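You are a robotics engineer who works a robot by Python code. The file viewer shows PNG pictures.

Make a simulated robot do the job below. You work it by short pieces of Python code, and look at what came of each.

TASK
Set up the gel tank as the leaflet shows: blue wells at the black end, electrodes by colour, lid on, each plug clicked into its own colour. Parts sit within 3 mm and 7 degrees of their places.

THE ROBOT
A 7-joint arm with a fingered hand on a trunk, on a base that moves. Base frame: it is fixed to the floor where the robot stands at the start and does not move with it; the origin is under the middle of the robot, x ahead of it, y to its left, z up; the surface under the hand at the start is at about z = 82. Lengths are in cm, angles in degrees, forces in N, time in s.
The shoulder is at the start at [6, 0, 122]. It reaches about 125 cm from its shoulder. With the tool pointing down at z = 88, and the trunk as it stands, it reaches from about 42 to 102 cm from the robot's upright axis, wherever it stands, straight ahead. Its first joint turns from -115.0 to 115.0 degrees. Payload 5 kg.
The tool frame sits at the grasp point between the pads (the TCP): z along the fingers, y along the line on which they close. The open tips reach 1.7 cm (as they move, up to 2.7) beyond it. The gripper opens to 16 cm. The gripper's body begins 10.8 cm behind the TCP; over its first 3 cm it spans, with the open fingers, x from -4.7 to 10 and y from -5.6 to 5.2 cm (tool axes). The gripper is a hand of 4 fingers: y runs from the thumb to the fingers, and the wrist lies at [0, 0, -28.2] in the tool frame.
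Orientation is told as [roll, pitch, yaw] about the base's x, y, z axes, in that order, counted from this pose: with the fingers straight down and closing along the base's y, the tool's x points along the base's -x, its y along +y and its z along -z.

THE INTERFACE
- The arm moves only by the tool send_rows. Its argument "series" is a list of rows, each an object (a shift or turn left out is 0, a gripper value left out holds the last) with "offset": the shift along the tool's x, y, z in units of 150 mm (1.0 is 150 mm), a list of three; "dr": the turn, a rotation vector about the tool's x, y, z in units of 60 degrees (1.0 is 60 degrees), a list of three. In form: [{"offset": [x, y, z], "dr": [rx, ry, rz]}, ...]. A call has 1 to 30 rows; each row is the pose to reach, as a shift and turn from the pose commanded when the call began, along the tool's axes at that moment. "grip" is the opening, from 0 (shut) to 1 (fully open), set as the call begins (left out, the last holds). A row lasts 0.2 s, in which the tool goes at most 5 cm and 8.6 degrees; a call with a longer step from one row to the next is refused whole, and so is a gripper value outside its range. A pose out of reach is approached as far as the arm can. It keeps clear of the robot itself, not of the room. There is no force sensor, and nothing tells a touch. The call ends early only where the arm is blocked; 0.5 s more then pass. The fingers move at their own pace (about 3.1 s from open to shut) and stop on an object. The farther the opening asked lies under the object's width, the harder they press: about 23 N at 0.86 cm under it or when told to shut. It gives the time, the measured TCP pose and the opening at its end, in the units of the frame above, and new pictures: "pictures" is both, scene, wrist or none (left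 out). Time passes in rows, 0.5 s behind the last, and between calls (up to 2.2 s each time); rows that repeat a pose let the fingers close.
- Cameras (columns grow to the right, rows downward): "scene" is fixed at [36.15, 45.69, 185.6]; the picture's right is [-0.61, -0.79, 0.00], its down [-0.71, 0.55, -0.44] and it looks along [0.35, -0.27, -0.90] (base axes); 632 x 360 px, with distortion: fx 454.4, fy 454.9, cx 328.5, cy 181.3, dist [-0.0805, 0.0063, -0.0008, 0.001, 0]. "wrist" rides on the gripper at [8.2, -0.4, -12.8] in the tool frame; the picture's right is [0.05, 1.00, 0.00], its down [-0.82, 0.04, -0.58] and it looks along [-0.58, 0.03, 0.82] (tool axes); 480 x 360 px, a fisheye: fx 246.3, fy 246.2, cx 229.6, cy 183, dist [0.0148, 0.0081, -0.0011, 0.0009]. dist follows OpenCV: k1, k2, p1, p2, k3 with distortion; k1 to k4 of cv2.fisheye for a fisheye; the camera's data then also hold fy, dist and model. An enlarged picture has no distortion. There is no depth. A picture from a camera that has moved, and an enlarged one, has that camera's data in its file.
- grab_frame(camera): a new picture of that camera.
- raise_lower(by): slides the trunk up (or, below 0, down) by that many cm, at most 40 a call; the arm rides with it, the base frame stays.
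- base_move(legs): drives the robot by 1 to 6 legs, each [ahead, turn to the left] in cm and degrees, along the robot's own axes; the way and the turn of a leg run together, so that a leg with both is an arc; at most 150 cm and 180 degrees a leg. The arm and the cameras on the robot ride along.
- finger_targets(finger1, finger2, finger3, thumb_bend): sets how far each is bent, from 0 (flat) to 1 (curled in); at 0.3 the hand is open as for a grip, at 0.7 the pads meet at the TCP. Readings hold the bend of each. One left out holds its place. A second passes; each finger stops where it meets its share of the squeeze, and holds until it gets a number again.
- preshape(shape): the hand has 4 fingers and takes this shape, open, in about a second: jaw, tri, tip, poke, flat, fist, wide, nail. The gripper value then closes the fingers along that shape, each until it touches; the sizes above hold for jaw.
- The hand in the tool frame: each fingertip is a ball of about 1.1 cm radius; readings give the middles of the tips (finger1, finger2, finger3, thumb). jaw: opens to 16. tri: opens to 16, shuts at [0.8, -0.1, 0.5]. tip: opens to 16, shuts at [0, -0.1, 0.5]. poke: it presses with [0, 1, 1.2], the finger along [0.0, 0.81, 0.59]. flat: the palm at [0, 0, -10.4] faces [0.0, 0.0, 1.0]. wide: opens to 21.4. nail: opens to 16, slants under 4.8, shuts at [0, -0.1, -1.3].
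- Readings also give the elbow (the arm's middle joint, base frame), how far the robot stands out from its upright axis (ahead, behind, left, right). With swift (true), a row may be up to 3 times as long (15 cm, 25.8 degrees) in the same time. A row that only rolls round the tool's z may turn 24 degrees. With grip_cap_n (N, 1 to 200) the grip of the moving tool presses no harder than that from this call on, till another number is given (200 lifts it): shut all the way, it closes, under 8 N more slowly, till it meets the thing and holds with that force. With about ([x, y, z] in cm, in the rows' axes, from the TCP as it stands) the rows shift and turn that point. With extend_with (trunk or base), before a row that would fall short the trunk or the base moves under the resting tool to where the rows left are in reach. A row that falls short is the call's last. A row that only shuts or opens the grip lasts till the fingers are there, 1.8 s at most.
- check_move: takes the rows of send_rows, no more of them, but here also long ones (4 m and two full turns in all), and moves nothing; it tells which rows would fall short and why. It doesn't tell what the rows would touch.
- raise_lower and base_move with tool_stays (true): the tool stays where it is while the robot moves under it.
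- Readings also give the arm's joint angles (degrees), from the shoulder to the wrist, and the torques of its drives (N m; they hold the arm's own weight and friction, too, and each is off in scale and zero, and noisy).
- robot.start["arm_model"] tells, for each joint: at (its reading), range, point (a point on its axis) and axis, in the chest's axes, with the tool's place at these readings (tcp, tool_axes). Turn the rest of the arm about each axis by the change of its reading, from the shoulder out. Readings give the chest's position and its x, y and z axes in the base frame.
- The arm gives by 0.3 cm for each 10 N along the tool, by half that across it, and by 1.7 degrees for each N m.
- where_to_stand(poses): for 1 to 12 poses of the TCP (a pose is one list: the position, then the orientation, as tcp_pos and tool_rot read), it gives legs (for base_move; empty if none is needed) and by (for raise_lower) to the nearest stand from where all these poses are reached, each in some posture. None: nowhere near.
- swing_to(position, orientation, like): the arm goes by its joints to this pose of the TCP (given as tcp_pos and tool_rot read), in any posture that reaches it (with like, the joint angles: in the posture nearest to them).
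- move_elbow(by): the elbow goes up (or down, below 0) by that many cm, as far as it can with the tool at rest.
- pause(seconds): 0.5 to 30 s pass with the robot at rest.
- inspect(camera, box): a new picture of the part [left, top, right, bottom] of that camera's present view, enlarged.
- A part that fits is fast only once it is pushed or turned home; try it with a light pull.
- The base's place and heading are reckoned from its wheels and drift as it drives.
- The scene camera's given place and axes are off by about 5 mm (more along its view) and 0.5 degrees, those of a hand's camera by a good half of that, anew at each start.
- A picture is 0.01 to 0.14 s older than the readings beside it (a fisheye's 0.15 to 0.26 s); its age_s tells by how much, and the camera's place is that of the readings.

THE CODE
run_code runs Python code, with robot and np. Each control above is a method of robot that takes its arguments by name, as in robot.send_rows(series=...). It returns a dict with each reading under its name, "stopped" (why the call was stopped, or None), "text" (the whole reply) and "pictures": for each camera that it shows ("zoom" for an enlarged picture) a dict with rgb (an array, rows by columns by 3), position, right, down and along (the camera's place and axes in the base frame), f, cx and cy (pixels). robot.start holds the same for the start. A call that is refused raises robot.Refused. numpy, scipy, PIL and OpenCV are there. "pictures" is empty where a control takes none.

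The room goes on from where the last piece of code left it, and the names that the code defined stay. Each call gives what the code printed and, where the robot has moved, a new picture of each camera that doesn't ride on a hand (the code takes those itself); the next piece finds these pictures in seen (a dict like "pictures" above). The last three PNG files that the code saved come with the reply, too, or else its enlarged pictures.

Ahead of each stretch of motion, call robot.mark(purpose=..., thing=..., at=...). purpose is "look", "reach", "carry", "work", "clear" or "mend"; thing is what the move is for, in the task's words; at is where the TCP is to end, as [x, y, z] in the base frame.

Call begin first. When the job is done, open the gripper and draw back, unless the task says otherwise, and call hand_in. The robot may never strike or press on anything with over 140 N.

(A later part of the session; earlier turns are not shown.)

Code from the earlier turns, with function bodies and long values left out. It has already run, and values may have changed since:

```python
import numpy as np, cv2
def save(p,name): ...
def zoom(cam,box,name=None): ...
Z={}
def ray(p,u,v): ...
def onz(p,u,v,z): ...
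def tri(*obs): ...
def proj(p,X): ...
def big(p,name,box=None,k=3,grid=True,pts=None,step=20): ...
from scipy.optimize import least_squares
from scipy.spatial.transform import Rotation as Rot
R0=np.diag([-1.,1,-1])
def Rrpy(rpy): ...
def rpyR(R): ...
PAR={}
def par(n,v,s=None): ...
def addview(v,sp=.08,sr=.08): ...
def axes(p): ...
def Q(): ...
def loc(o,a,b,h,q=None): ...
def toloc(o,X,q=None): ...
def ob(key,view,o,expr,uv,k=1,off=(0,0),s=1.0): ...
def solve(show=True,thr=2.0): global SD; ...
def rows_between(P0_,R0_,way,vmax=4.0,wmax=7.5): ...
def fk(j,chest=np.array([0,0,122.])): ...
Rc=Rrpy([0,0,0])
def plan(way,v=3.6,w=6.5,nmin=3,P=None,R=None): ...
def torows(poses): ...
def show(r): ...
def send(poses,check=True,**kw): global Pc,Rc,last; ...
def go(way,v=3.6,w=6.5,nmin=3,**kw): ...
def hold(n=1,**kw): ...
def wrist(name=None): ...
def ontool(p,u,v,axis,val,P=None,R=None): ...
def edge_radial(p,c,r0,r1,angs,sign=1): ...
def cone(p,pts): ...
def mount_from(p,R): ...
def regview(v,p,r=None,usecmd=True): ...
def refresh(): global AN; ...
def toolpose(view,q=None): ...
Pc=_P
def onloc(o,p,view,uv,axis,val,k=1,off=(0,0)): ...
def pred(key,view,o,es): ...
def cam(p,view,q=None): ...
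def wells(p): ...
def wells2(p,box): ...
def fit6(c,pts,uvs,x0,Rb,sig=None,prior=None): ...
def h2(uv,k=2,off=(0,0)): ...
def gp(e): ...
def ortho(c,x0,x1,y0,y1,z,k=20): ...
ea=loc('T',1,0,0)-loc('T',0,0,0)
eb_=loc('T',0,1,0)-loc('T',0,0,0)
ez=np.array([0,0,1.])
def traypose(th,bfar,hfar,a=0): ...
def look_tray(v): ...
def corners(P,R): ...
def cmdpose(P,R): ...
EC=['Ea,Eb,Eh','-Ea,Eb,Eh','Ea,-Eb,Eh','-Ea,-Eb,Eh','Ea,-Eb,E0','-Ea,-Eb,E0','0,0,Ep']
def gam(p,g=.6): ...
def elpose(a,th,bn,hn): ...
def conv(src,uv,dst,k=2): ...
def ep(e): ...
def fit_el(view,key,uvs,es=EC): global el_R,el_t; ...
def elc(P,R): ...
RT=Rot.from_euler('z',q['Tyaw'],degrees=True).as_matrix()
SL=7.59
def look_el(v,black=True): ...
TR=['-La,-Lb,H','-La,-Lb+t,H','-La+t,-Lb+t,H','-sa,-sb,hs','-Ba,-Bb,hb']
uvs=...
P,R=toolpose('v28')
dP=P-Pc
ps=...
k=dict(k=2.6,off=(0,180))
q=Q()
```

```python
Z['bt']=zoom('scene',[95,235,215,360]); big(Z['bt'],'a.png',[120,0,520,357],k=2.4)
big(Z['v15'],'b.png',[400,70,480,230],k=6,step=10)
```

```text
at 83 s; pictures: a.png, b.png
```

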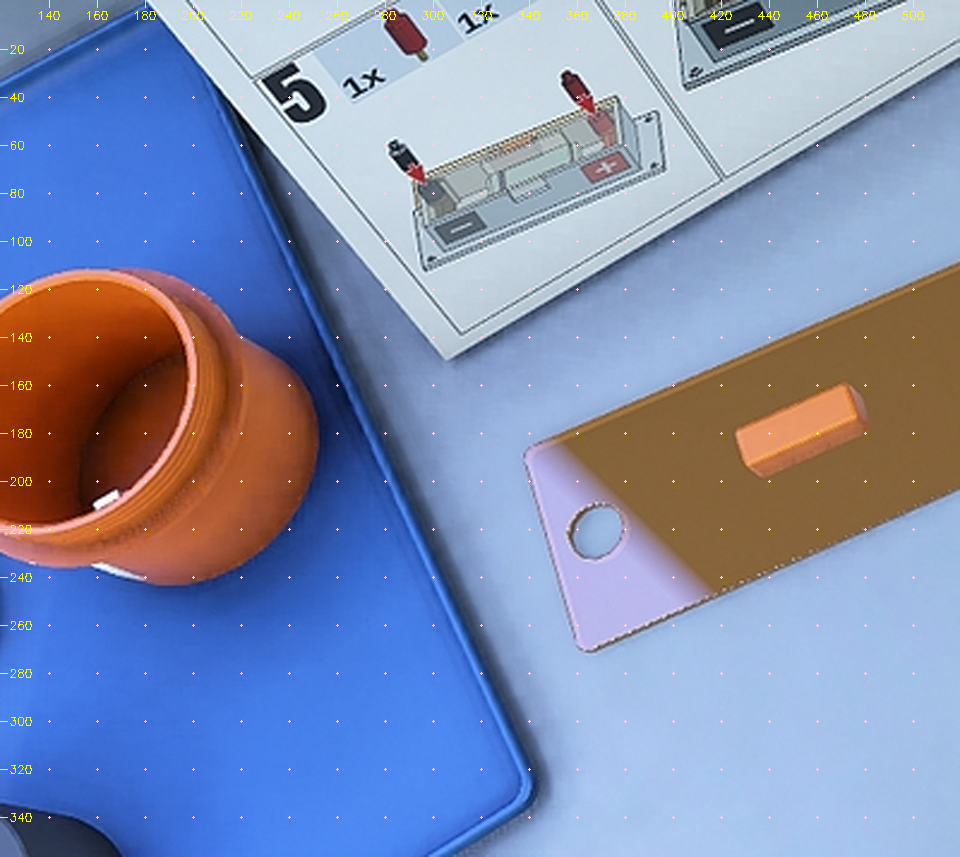

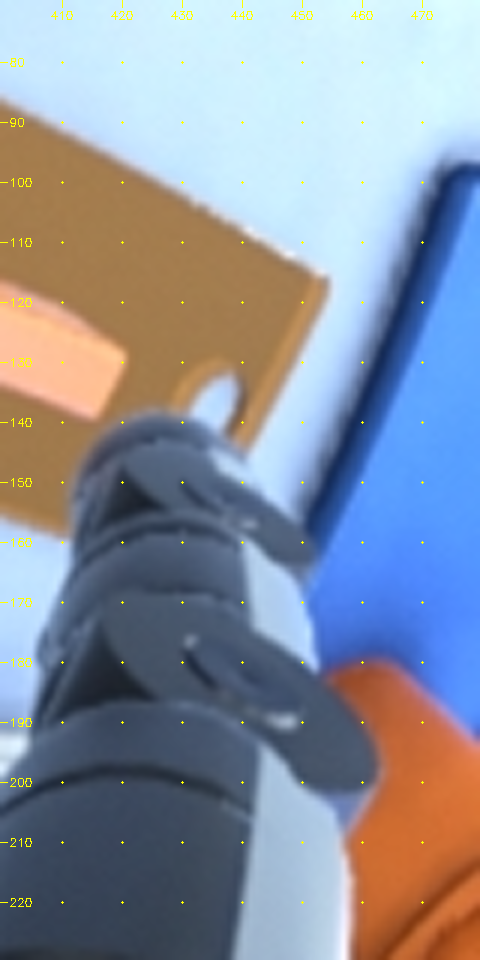

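```python
for h in (0.5,1,1.5,2):
    print(h,'scene',[onloc('L',Z['bt'],'S',uv,2,h,2.4,(120,0)) for uv in [(531,770),(440,570),(335,350)]],'wrist',[onloc('L',Z['v15'],'v15',uv,2,h,6,(400,70)) for uv in [(452,200),(385,400),(325,540)]])
print('jar foot',[onloc('L',Z['bt'],'S',uv,2,.5,2.4,(120,0)) for uv in [(318,430),(290,510),(200,582)]])
```

```text
0.5 scene [array([11.57, -6.55,  0.5 ]), array([12.71,  0.9 ,  0.5 ]), array([14.19,  9.68,  0.5 ])] wrist [array([11.47, -6.64,  0.5 ]), array([12.52, -2.05,  0.5 ]), array([13.15,  1.47,  0.5 ])]
1 scene [array([11.43, -6.67,  1.  ]), array([12.56,  0.75,  1.  ]), array([14.04,  9.49,  1.  ])] wrist [array([10.76, -6.57,  1.  ]), array([11.79, -2.09,  1.  ]), array([12.4 ,  1.35,  1.  ])]
1.5 scene [array([11.29, -6.78,  1.5 ]), array([12.42,  0.59,  1.5 ]), array([13.89,  9.29,  1.5 ])] wrist [array([10.06, -6.49,  1.5 ]), array([11.06, -2.12,  1.5 ]), array([11.66,  1.24,  1.5 ])]
2 scene [array([11.16, -6.9 ,  2.  ]), array([12.27,  0.44,  2.  ]), array([13.73,  9.09,  2.  ])] wrist [array([ 9.35, -6.42,  2.  ]), array([10.33, -2.16,  2.  ]), array([10.91,  1.12,  2.  ])]
jar foot [array([15.36,  7.2 ,  0.5 ]), array([16.85,  4.94,  0.5 ]), array([20.14,  3.84,  0.5 ])]
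at 83 s; pictures: none, as the robot has not moved
```

```python
Rl=Rrpy([0,0,q['Lyaw']]); hov=loc('L',0.1,0,5.2)
robot.mark(purpose='reach',thing='lid',at=loc('L',0.1,0,2.3).tolist())
r=go([(Pc+[0,0,3],Rc),(Pc+[.5,5,5.2],Rrpy([2,1,-5])),(np.array([69,30,93]),Rrpy([0,0,-10])),(hov+[-.5,-4,2],Rl),(hov,Rl)],v=3.8,grip=5.6/16)
last=robot.pause(seconds=0.5)
Z['v30']=wrist('a.png'); regview('v30',Z['v30'],usecmd=False)
Z['v30k']=zoom('wrist',[185,110,275,170]); 
NC=['Na,Nb,Nh','-Na,Nb,Nh','-Na,-Nb,Nh','Na,-Nb,Nh','Na,-Nb,Dt','-Na,-Nb,Dt']
a=pred('v30k','v30','L',NC); print(a*2+.5); big(Z['v30k'],'b.png',k=2,pts=a)
```

```text
t 87.7 stopped None tcp [70.78, 55.08, 87.28] rot [0.0, 0.0, -13.0] w 5.54
  cmd [70.76 55.16 87.19] [  0.     0.   -13.17] tips [[2.91, 12.51, -1.52], [-0.03, 3.74, 0.68], [-2.98, 12.45, -1.49], [0.0, -4.05, 0.36]] bend [0.02, 0.56, 0.01, 0.56]
  j [-32.1, 63.9, 15.9, 65.8, -18.0, 52.6, -26.7] tq [0.71, -58.04, 6.57, -13.86, -0.04, -0.25, -0.18] chest [-0.12, 0.07, 121.9]
[[728.91 694.34]
 [162.73 665.42]
 [160.11 490.93]
 [751.85 522.53]
 [727.42 401.13]
 [188.18 371.47]]
at 88 s; pictures: scene, a.png, b.png
```

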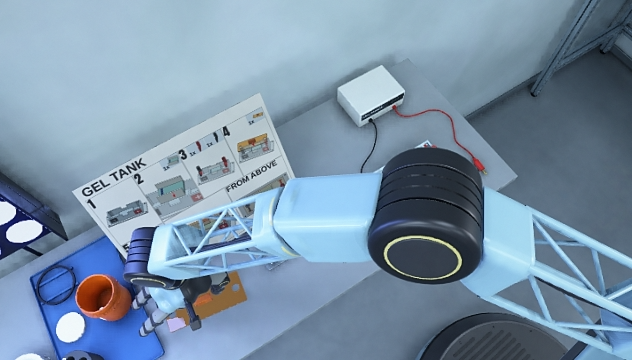

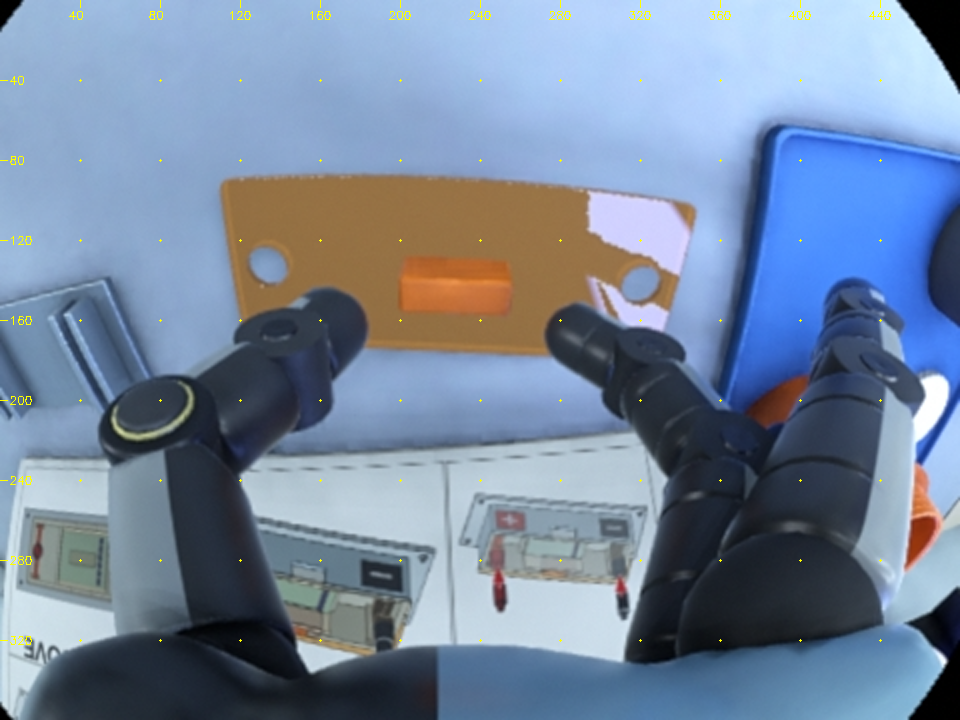

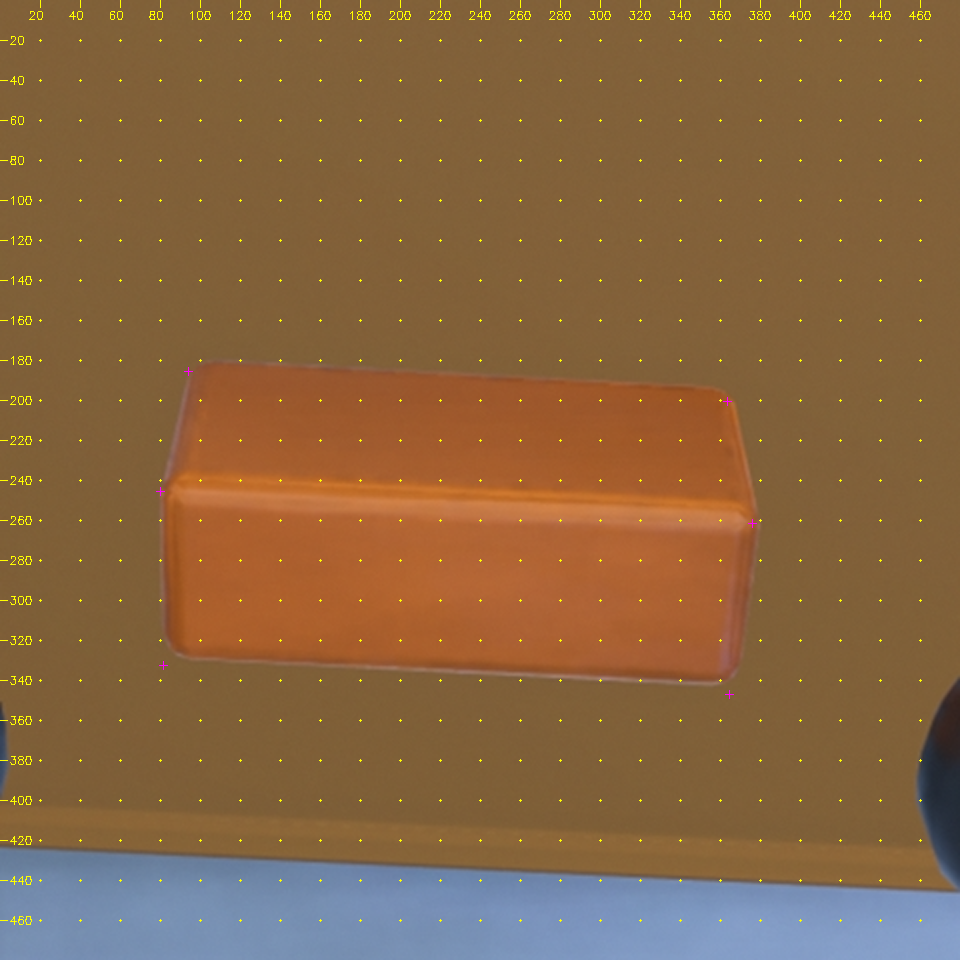

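```python
k=dict(k=2)
for e,uv in zip(NC,[(735,689),(165,659),(160,485),(758,516),(731,393),(190,361)]): ob('v30k','v30','L',e,uv,s=1.5,**k)
solve(False,thr=3); q=Q(); P,R=toolpose('v30'); pt=R.T@(loc('L',0,0,q['Nh'])-P); print(pt,P-Pc,rpyR(R),q['Lyaw'],q['Nh'],q['Dt'])
tg=Pc+R@(pt-[-0.05,-0.1,-0.12]); print(tg)
r=go([(tg,Rl)],v=1.2,grip=5.0/16)
r=hold(4,grip=0,grip_cap_n=18)
Z['v31']=wrist('a.png'); regview('v31',Z['v31'])
```

```text
rms 0.49
[ 0.09 -0.11  2.75] [0.06 0.01 0.01] [  0.12  -0.1  -12.93] -13.145088765601876 2.472355802111147 0.44709807736154533
[70.63 55.18 84.32]
t 89.6 stopped None tcp [70.75, 55.13, 84.35] rot [0.1, -0.1, -13.0] w 4.92
  cmd [70.63 55.18 84.32] [  0.     0.   -13.17] tips [[2.98, 12.2, -1.33], [-0.06, 3.47, 0.66], [-2.97, 12.07, -1.02], [-0.07, -3.84, 0.42]] bend [0.02, 0.58, 0.04, 0.58]
  j [-32.4, 66.0, 15.5, 65.4, -18.3, 50.8, -26.5] tq [0.36, -58.13, 5.81, -12.89, 0.06, -0.32, -0.13] chest [-0.12, 0.06, 121.89]
t 91.5 stopped None tcp [70.75, 55.13, 84.32] rot [0.1, -0.1, -13.0] w 3.52
  cmd [70.63 55.18 84.32] [  0.     0.   -13.17] tips [[3.04, 10.04, 0.2], [-0.07, 2.64, 0.62], [-2.98, 9.9, 0.21], [0.01, -3.02, 0.38]] bend [0.21, 0.62, 0.24, 0.61]
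  j [-32.4, 66.0, 15.5, 65.4, -18.3, 50.8, -26.5] tq [0.25, -58.32, 6.43, -13.77, 0.09, -0.15, -0.16] chest [-0.11, 0.07, 121.89]
at 92 s; pictures: scene, a.png
```

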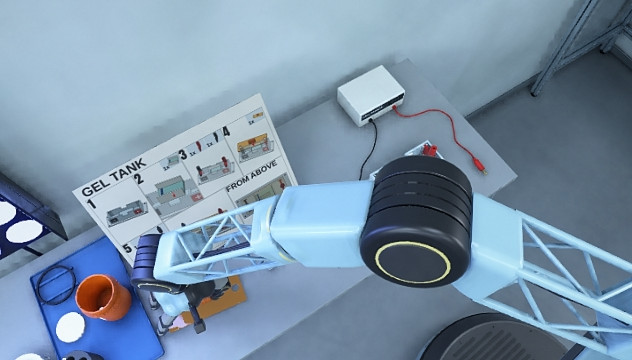

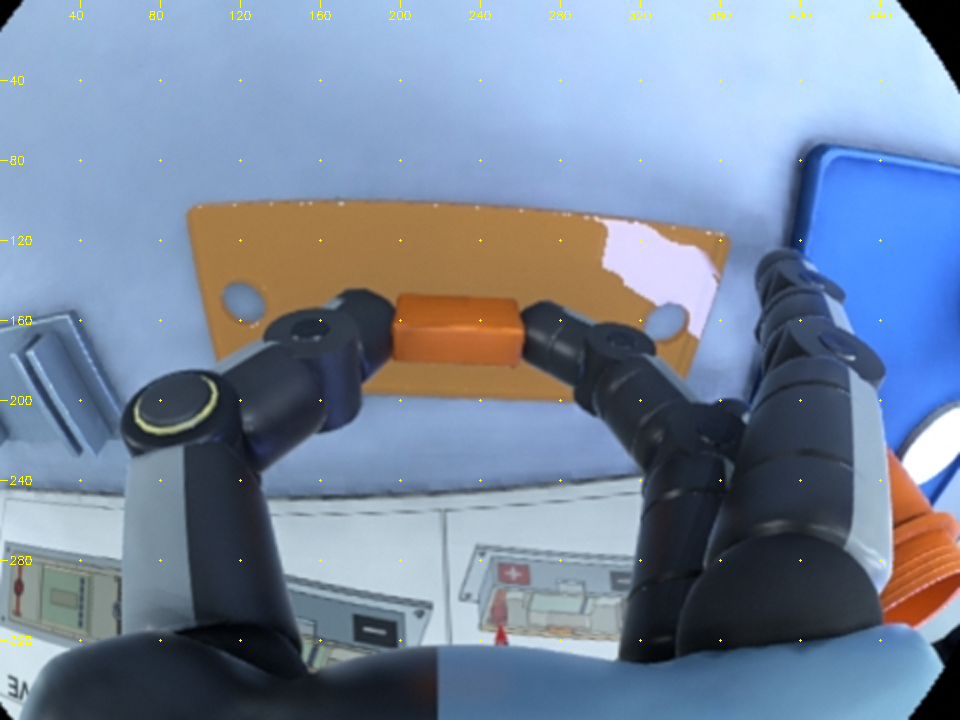

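```python
P,R=toolpose('v31'); lid_t=R.T@(loc('L',0,0,0)-P); lid_R=R0.copy(); print(lid_t)
def lidpose(a,b,h,tilt=0):
    Rw=Rot.from_rotvec(eb_*np.radians(tilt)).as_matrix()@RT; R=Rw@lid_R.T
    return loc('T',a,b,h)-R@lid_t,R
tg,Rn=lidpose(0,0,8.2)
robot.mark(purpose='carry',thing='lid',at=lidpose(0,0,5.12)[0].tolist())
r=go([(Pc+[0,0,3],Rc),(Pc+[-1,-6,8],Rc),(np.array([68.5,25,94.5]),Rrpy([0,0,-8])),(tg+[.2,4,1.6],Rn),(tg,Rn)],v=3.4)
last=robot.pause(seconds=0.5)
Z['v32']=wrist('a.png'); regview('v32',Z['v32'])
Z['v32r']=zoom('wrist',[85,90,175,180]); Z['v32b']=zoom('wrist',[285,100,375,190]); big(Z['v32r'],'b.png',k=2); big(Z['v32b'],'c.png',k=2)
```

```text
[ 0.01 -0.08  2.34]
t 96.1 stopped None tcp [66.9, -2.22, 92.49] rot [0.2, 0.0, -4.8] w 3.5
  cmd [66.88 -2.17 92.52] [ 0.    0.   -4.48] tips [[3.0, 9.86, 0.27], [-0.07, 2.64, 0.62], [-2.99, 9.53, 0.46], [0.01, -3.02, 0.38]] bend [0.24, 0.62, 0.27, 0.61]
  j [16.7, 39.7, 18.4, 112.0, -22.3, 31.8, -68.4] tq [-0.78, -41.88, 6.19, -9.32, -0.03, -0.24, -0.06] chest [-0.11, 0.03, 121.89]
at 97 s; pictures: scene, a.png, b.png, c.png
```

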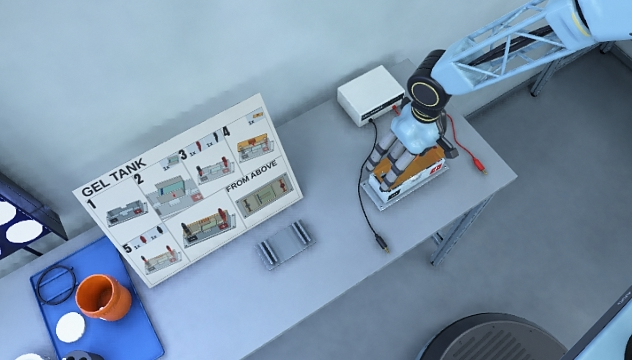

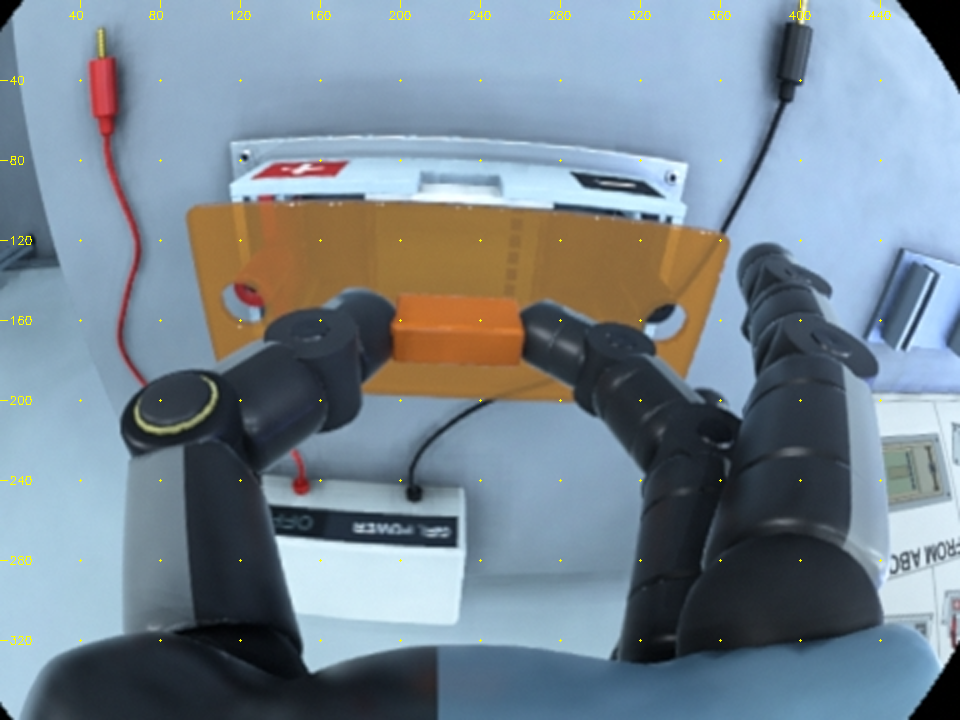

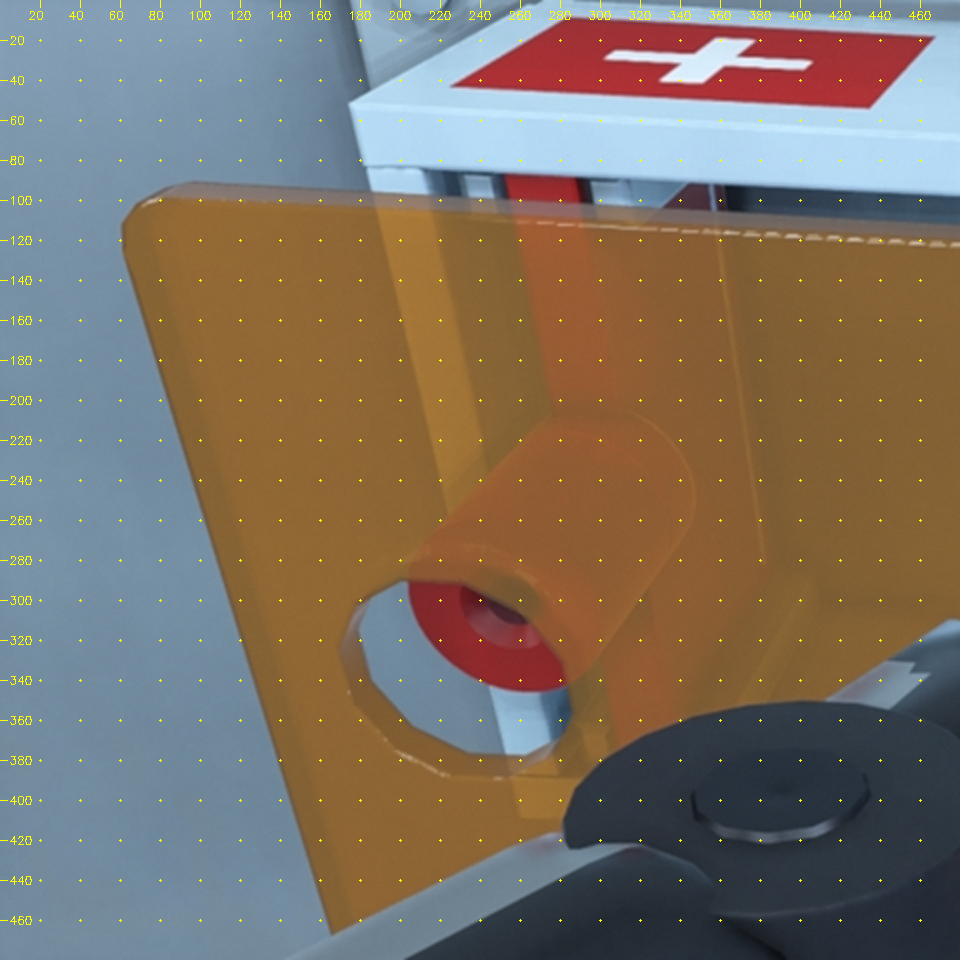

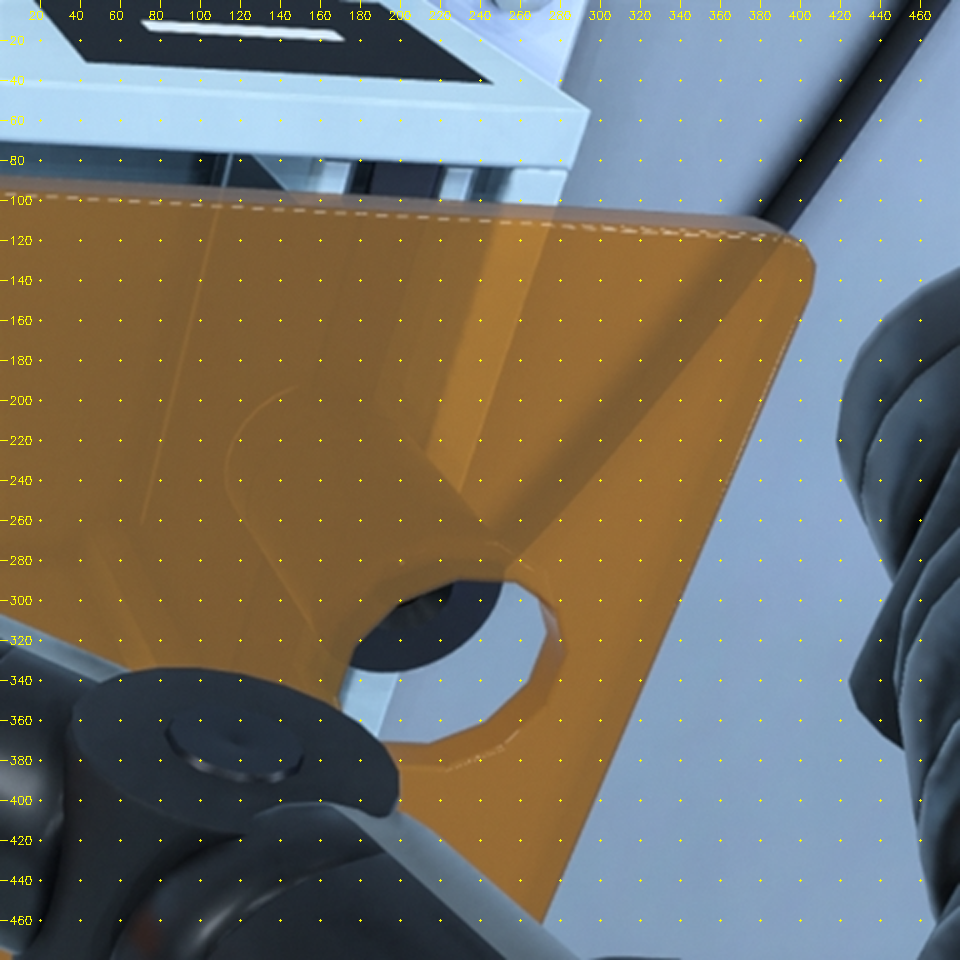

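```python
k=dict(k=2)
for e,uv in [('-La,-Lb,H',(349,103)),('-La,-Lb+t,H',(365,166)),('-La+t,-Lb+t,H',(423,169))]: ob('v32r','v32','T',e,uv,s=1.2,**k)
for e,uv in [('La,-Lb,H',(590,108)),('La,-Lb+t,H',(569,169)),('La-t,-Lb+t,H',(512,167))]: ob('v32b','v32','T',e,uv,s=1.2,**k)
solve(False,thr=3); q=Q(); P,R=toolpose('v32'); print(P-Pc,rpyR(R),'lid',toloc('T',P+R@lid_t))
def circ(pts,r=None):
    pts=np.array(pts)[:,:2]
    f=(lambda x: np.linalg.norm(pts-x[:2],axis=1)-(x[2] if r is None else r))
    s=least_squares(f,np.r_[pts.mean(0)*1.0+1e-3,.8]); return s.x,s.fun.std()
hl=toloc('T',P+R@lid_t)[2]+q['Dt']
hr_=[(403,580),(463,581),(521,610),(561,660),(502,778),(447,776),(394,750),(356,705),(339,651),(358,602)]
hb_=[(457,580),(515,583),(553,606),(565,652),(545,703),(502,747),(448,771),(394,610),(353,657),(335,706)]
print('red hole',circ([onloc('T',Z['v32r'],'v32',uv,2,hl,2) for uv in hr_]))
print('black hole',circ([onloc('T',Z['v32b'],'v32',uv,2,hl,2) for uv in hb_]))
for hp in (7.3,7.4):
  print(hp,'red post',circ([onloc('T',Z['v32r'],'v32',uv,2,hp,2) for uv in [(408,588),(414,618),(436,652),(470,678),(510,691),(545,691),(566,687)]],.8))
  print(hp,'black post',circ([onloc('T',Z['v32b'],'v32',uv,2,hp,2) for uv in [(502,584),(490,614),(465,643),(430,664),(390,672),(355,668)]],.8))
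print('black post at release',onloc('T',Z['v23p'],'v23',(476,663),2,7.35,2))
d=cv2.absdiff(Z['v31']['rgb'],Z['v32']['rgb']); big(dict(rgb=np.clip(d.astype(int)*3,0,255)),'a.png',[80,90,380,210],k=3.3)
```

```text
rms 0.49
[ 0.05  0.03 -0.01] [ 0.04  0.03 -4.74] lid [0.03 0.04 8.19]
red hole (array([-7.52,  0.02,  0.91]), np.float64(0.011424003075677524))
black hole (array([7.61, 0.1 , 0.89]), np.float64(0.021907801795795386))
7.3 red post (array([-7.63,  0.04,  0.8 ]), np.float64(0.007210462417035772))
7.3 black post (array([7.7 , 0.02, 0.8 ]), np.float64(0.003648874685430633))
7.4 red post (array([-7.58, -0.02,  0.8 ]), np.float64(0.007328458928556816))
7.4 black post (array([ 7.64, -0.03,  0.8 ]), np.float64(0.0042703442684717706))
black post at release [ 7.53 -0.01  7.35]
at 97 s; pictures: a.png
```

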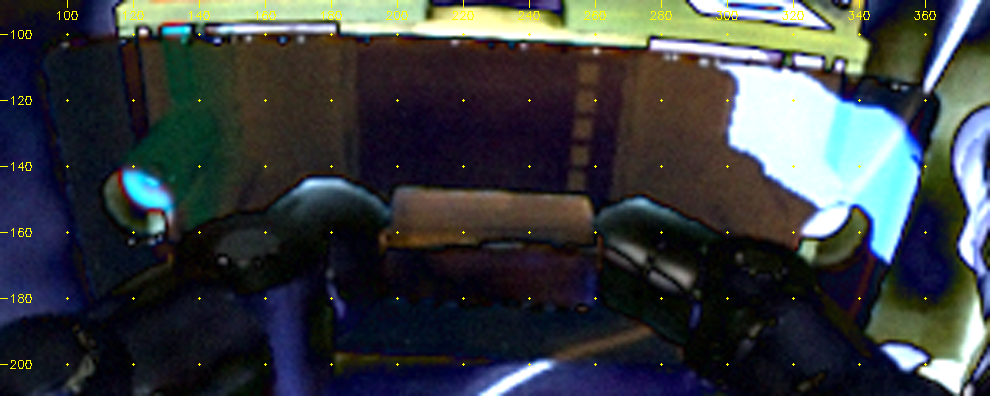

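```python
Rn=Rot.from_euler('z',0.3,degrees=True).as_matrix()@Rc
tg=Pc-eb_*0.10-ea*0.03-ez*0.55
r=send([(Pc+(tg-Pc)*np.array([1,1,s]),Rn) for s in (.2,.55,.85,1)])
last=robot.pause(seconds=0.5)
def look_lid(v):
    Z[v+'r']=zoom('wrist',[85,90,175,180]); regview(v,Z[v+'r']); Z[v+'b']=zoom('wrist',[285,100,375,190])
    a=pred(v+'r',v,'T',['-La,-Lb,H','-La,-Lb+t,H']); b=pred(v+'b',v,'T',['La,-Lb,H','La,-Lb+t,H']); print(a*2+.5,b*2+.5)
    big(Z[v+'r'],'b.png',k=2,pts=a); big(Z[v+'b'],'c.png',k=2,pts=b)
look_lid('v33')
```

```text
t 97.7 stopped None tcp [66.89, -2.17, 92.07] rot [-0.1, 0.0, -4.2] w 3.5
  cmd [66.78 -2.19 91.97] [ 0.    0.   -4.18] tips [[3.0, 9.86, 0.27], [-0.07, 2.64, 0.62], [-2.99, 9.53, 0.46], [0.01, -3.02, 0.38]] bend [0.24, 0.62, 0.27, 0.61]
  j [16.5, 40.1, 18.2, 112.0, -22.7, 31.4, -68.5] tq [0.0, -41.61, 6.11, -9.51, 0.13, -0.08, -0.17] chest [-0.1, 0.04, 121.89]
[[328.33 116.29]
 [343.27 179.05]] [[612.68 144.56]
 [591.56 204.  ]]
at 98 s; pictures: scene, b.png, c.png
```

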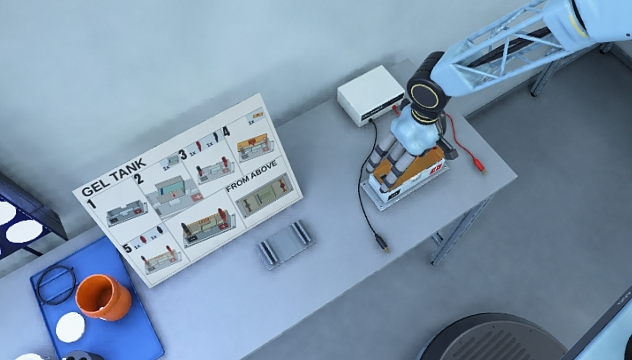

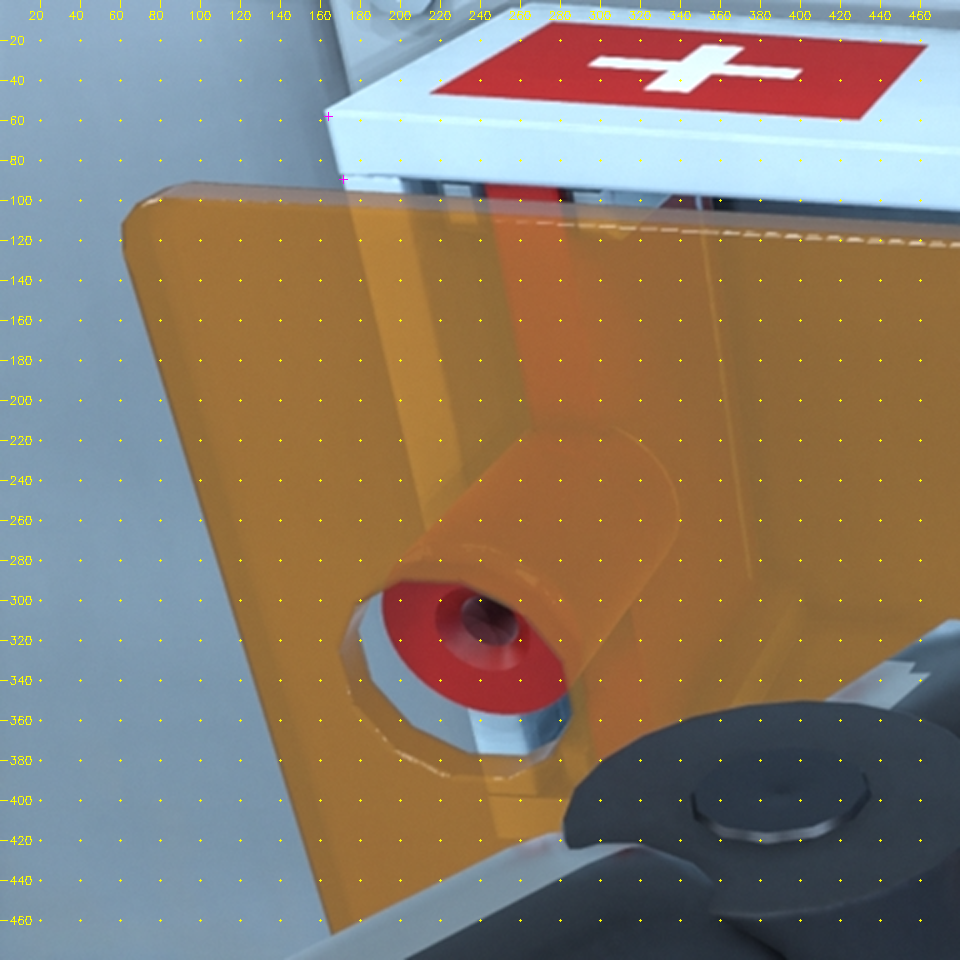

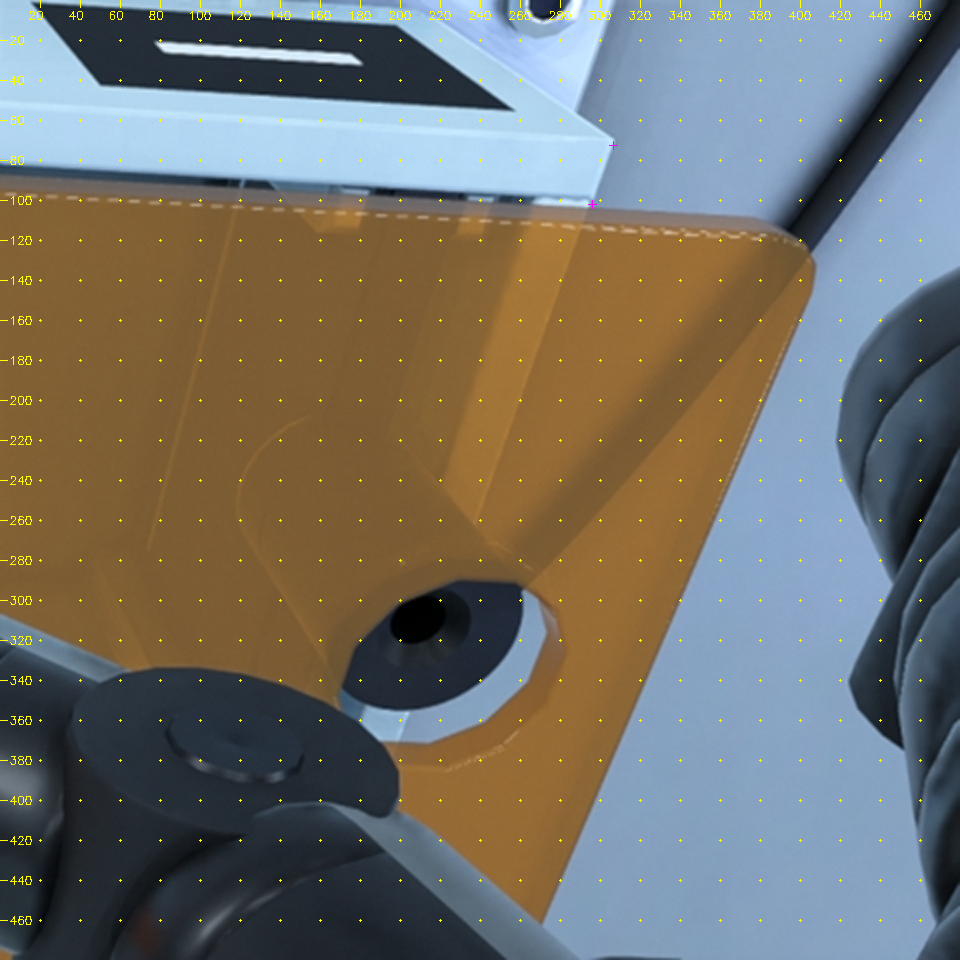

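```python
k=dict(k=2)
for e,uv in [('-La,-Lb,H',(324,111)),('-La,-Lb+t,H',(341,175))]: ob('v33r','v33','T',e,uv,s=1.2,**k)
for e,uv in [('La,-Lb,H',(614,139)),('La,-Lb+t,H',(593,201))]: ob('v33b','v33','T',e,uv,s=1.2,**k)
solve(False,thr=3); q=Q(); P,R=toolpose('v33'); print(P-Pc,rpyR(R),'lid',toloc('T',P+R@lid_t))
hb=toloc('T',P+R@lid_t)[2]
for dz in (0,-.07):
  print('dz',dz,'red hole',circ([onloc('T',Z['v33r'],'v33',uv,2,hb+q['Dt']+dz,2) for uv in hr_])[0],'bottom',circ([onloc('T',Z['v33r'],'v33',uv,2,hb+dz,2) for uv in [(358,630),(371,680),(411,725),(468,753),(526,755)]],.9)[0])
  print('   black hole',circ([onloc('T',Z['v33b'],'v33',uv,2,hb+q['Dt']+dz,2) for uv in hb_])[0],'bottom',circ([onloc('T',Z['v33b'],'v33',uv,2,hb+dz,2) for uv in [(546,628),(527,680),(486,721),(432,744)]],.9)[0])
for hp in (7.3,7.4):
  print(hp,'red post',circ([onloc('T',Z['v33r'],'v33',uv,2,hp,2) for uv in [(383,596),(388,630),(410,668),(448,698),(490,712),(530,714),(566,698)]],.8))
  print(hp,'black post',circ([onloc('T',Z['v33b'],'v33',uv,2,hp,2) for uv in [(523,600),(517,634),(495,668),(460,695),(420,708),(380,709),(345,694)]],.8))
```

```text
rms 0.49
[0.12 0.06 0.04] [-0.04  0.02 -4.23] lid [0.04 0.01 7.69]
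dz 0 red hole [-7.52  0.06  0.91] bottom [-7.57  0.11  0.8 ]
   black hole [7.62 0.   0.89] bottom [7.63 0.03 0.8 ]
dz -0.07 red hole [-7.55  0.1   0.91] bottom [-7.61  0.16  0.8 ]
   black hole [7.65 0.04 0.89] bottom [7.67 0.07 0.8 ]
7.3 red post (array([-7.6 ,  0.03,  0.8 ]), np.float64(0.010775627006901753))
7.3 black post (array([7.69, 0.01, 0.8 ]), np.float64(0.007196306595532549))
7.4 red post (array([-7.55, -0.03,  0.8 ]), np.float64(0.009094051477783152))
7.4 black post (array([ 7.63, -0.04,  0.8 ]), np.float64(0.005579670566266437))
at 98 s; pictures: none, as the robot has not moved
```

```python
Rn=Rot.from_euler('z',-0.2,degrees=True).as_matrix()@Rc
P_=Pc-eb_*0.08+ea*0.0
r=send([(P_-ez*z,Rn) for z in (.08,.2,.33,.46,.6,.72)])
last=robot.pause(seconds=0.5); print(last['joint torques'])
look_lid('v34')
```

```text
t 99.6 stopped None tcp [66.76, -2.36, 91.24] rot [-0.1, 0.0, -4.2] w 3.5
  cmd [66.7  -2.19 91.25] [ 0.    0.   -4.38] tips [[3.0, 9.86, 0.27], [-0.07, 2.64, 0.62], [-2.99, 9.53, 0.46], [0.01, -3.02, 0.38]] bend [0.24, 0.62, 0.27, 0.61]
  j [16.3, 40.7, 17.8, 112.2, -23.1, 30.5, -68.3] tq [0.48, -42.91, 5.92, -8.74, 0.1, -0.1, -0.18] chest [-0.1, 0.03, 121.89]
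[-0.03, -42.41, 5.78, -9.28, 0.1, -0.08, -0.21]
[[300.52 148.8 ]
 [316.46 213.33]] [[664.29 183.45]
 [641.47 244.37]]
at 100 s; pictures: scene, b.png, c.png
```

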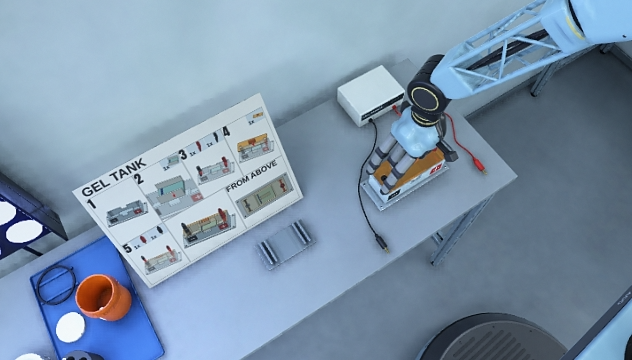

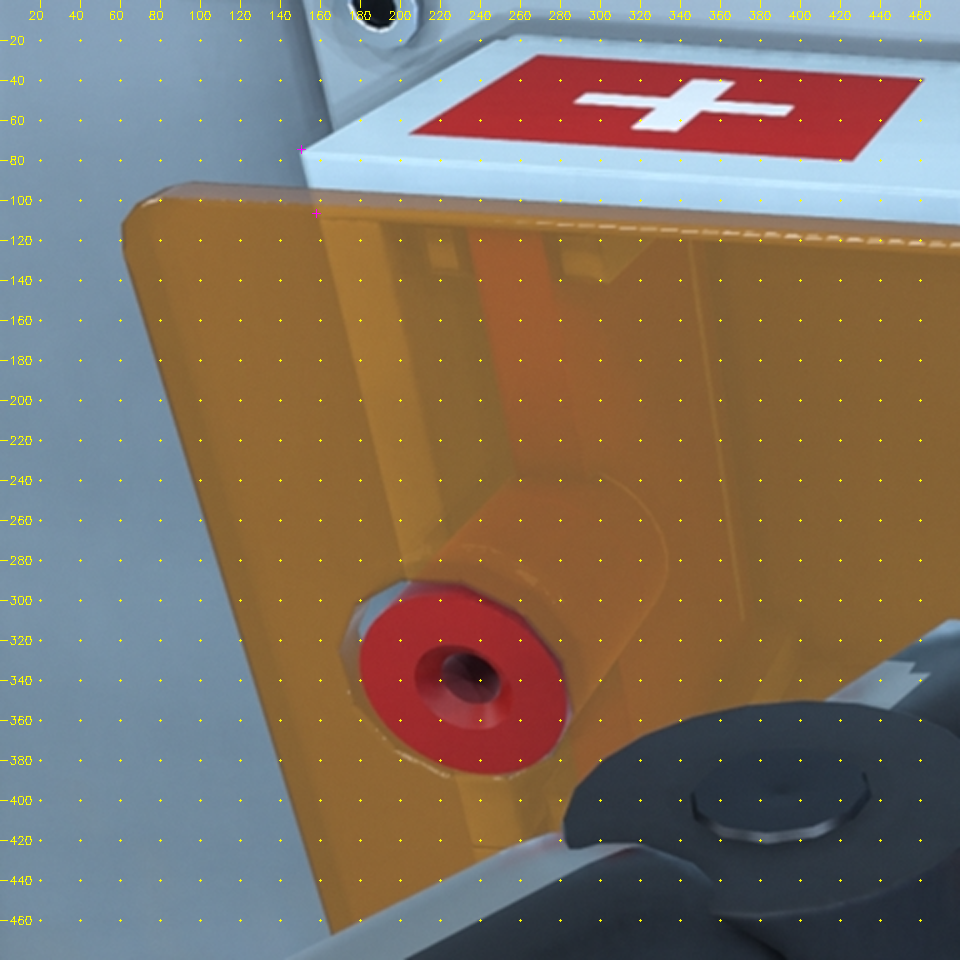

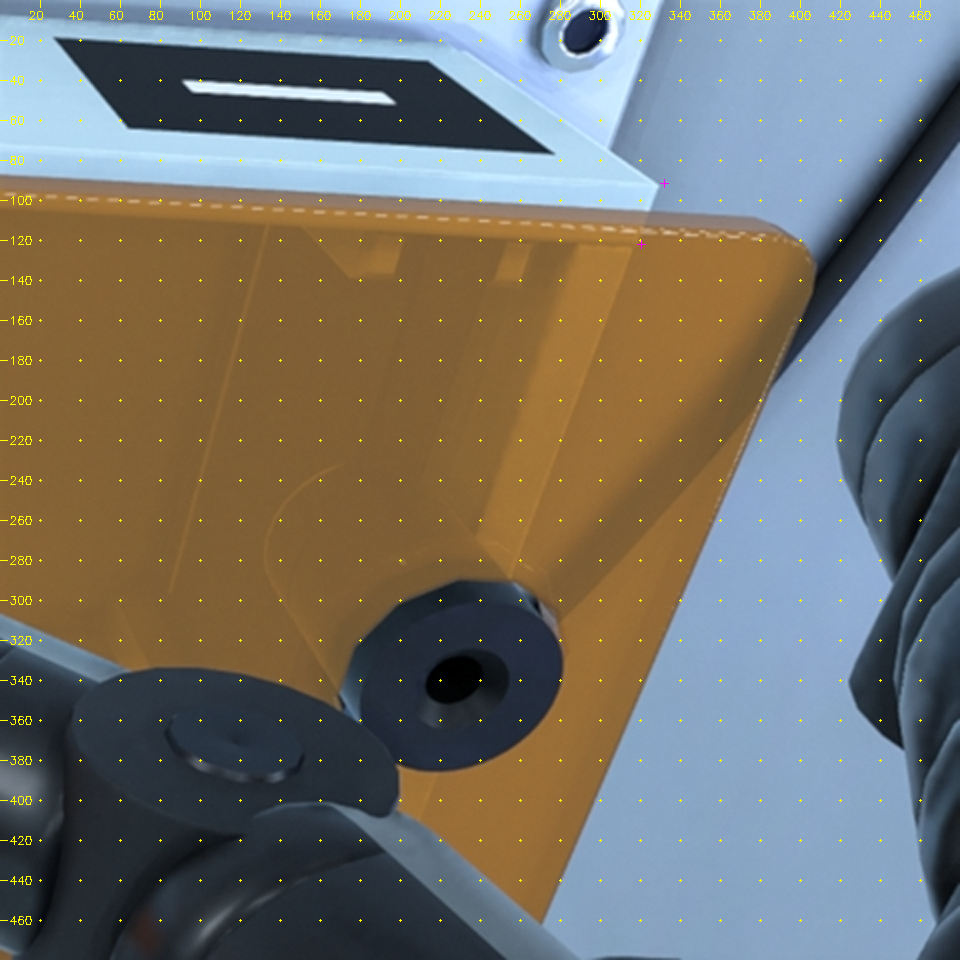

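```python
P_=Pc+eb_*0.04+ea*0.04
r=send([(P_-ez*z,Rc) for z in (.2,.55,.95,1.35,1.65,1.85,2.0,2.08)])
last=robot.pause(seconds=0.5); print(last['joint torques'])
look_lid('v35'); P,R=toolpose('v35'); print(toloc('T',P+R@lid_t))
```

```text
t 101.8 stopped None tcp [66.78, -2.15, 89.58] rot [-0.1, 0.0, -4.2] w 3.52
  cmd [66.74 -2.15 89.17] [ 0.    0.   -4.38] tips [[3.0, 9.86, 0.27], [-0.07, 2.64, 0.62], [-2.99, 9.53, 0.46], [0.01, -3.02, 0.38]] bend [0.24, 0.62, 0.27, 0.61]
  j [15.5, 42.4, 16.8, 111.9, -23.8, 29.0, -67.6] tq [-0.47, -36.46, 4.55, -7.35, -0.07, -0.78, -0.1] chest [-0.16, 0.04, 121.91]
[0.25, -37.62, 5.38, -7.44, 0.0, -0.59, -0.2]
[[173.57 212.89]
 [193.64 282.67]] [[766.89 259.21]
 [739.93 324.71]]
[ 0.01 -0.09  5.09]
at 102 s; pictures: scene, b.png, c.png
```

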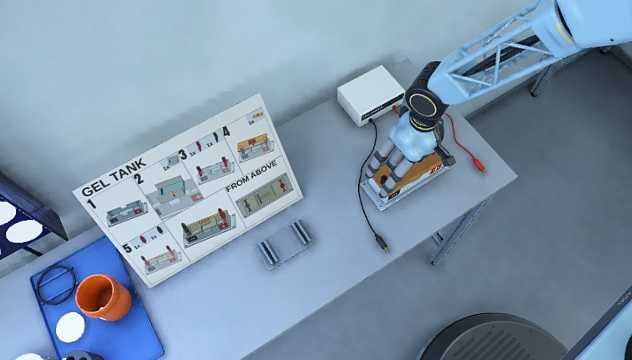

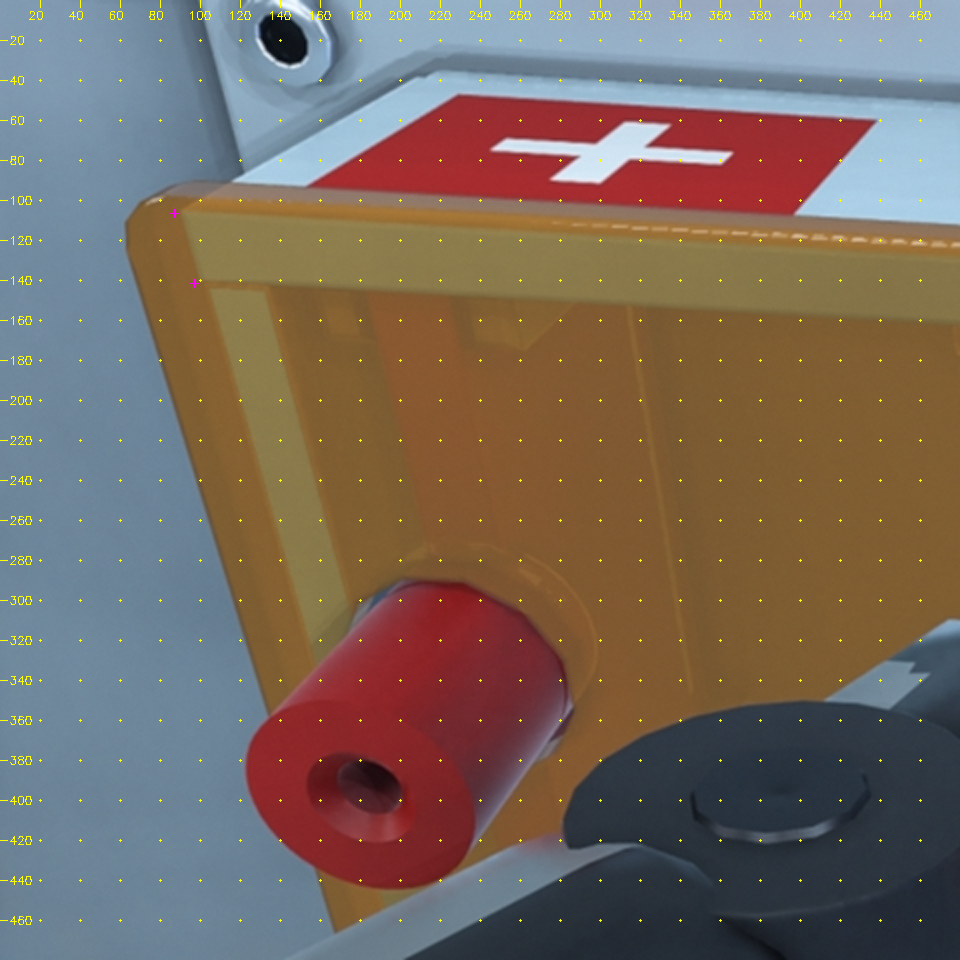

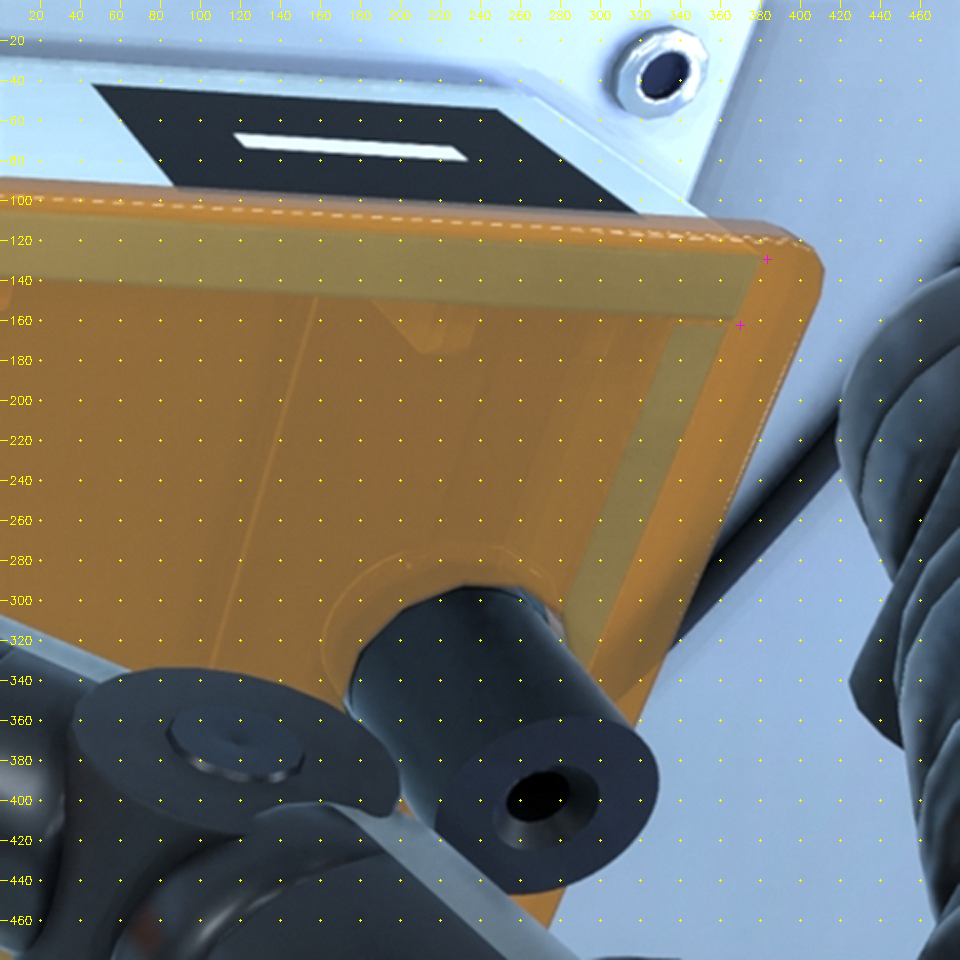

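```python
robot.mark(purpose='clear',thing='lid',at=(Pc+ez*.4).tolist())
r=send([(Pc+ez*z,Rc) for z in (.15,.3,.42)],grip=5.2/16,grip_cap_n=200)
Z['pb']=zoom('scene',[362,224,402,258]); Z['pr']=zoom('scene',[459,148,499,182])
big(gam(Z['pb'],.7),'a.png',[170,30,470,340],k=3); big(Z['pr'],'b.png',[170,30,470,340],k=3)
big(gam(Z['v32'],.7),'c.png',[370,0,430,70],k=12,step=10)
```

```text
t 103.4 stopped None tcp [66.81, -2.18, 89.64] rot [-0.1, 0.0, -4.2] w 4.84
  cmd [66.74 -2.15 89.59] [ 0.    0.   -4.38] tips [[2.97, 10.52, 0.02], [-0.02, 3.49, 0.53], [-3.0, 10.32, 0.12], [0.01, -3.7, 0.42]] bend [0.19, 0.58, 0.2, 0.58]
  j [15.6, 42.3, 17.0, 112.0, -23.7, 29.2, -67.7] tq [0.27, -41.99, 5.99, -8.84, 0.12, -0.07, -0.15] chest [-0.11, 0.03, 121.89]
at 103 s; pictures: scene, a.png, b.png, c.png
```

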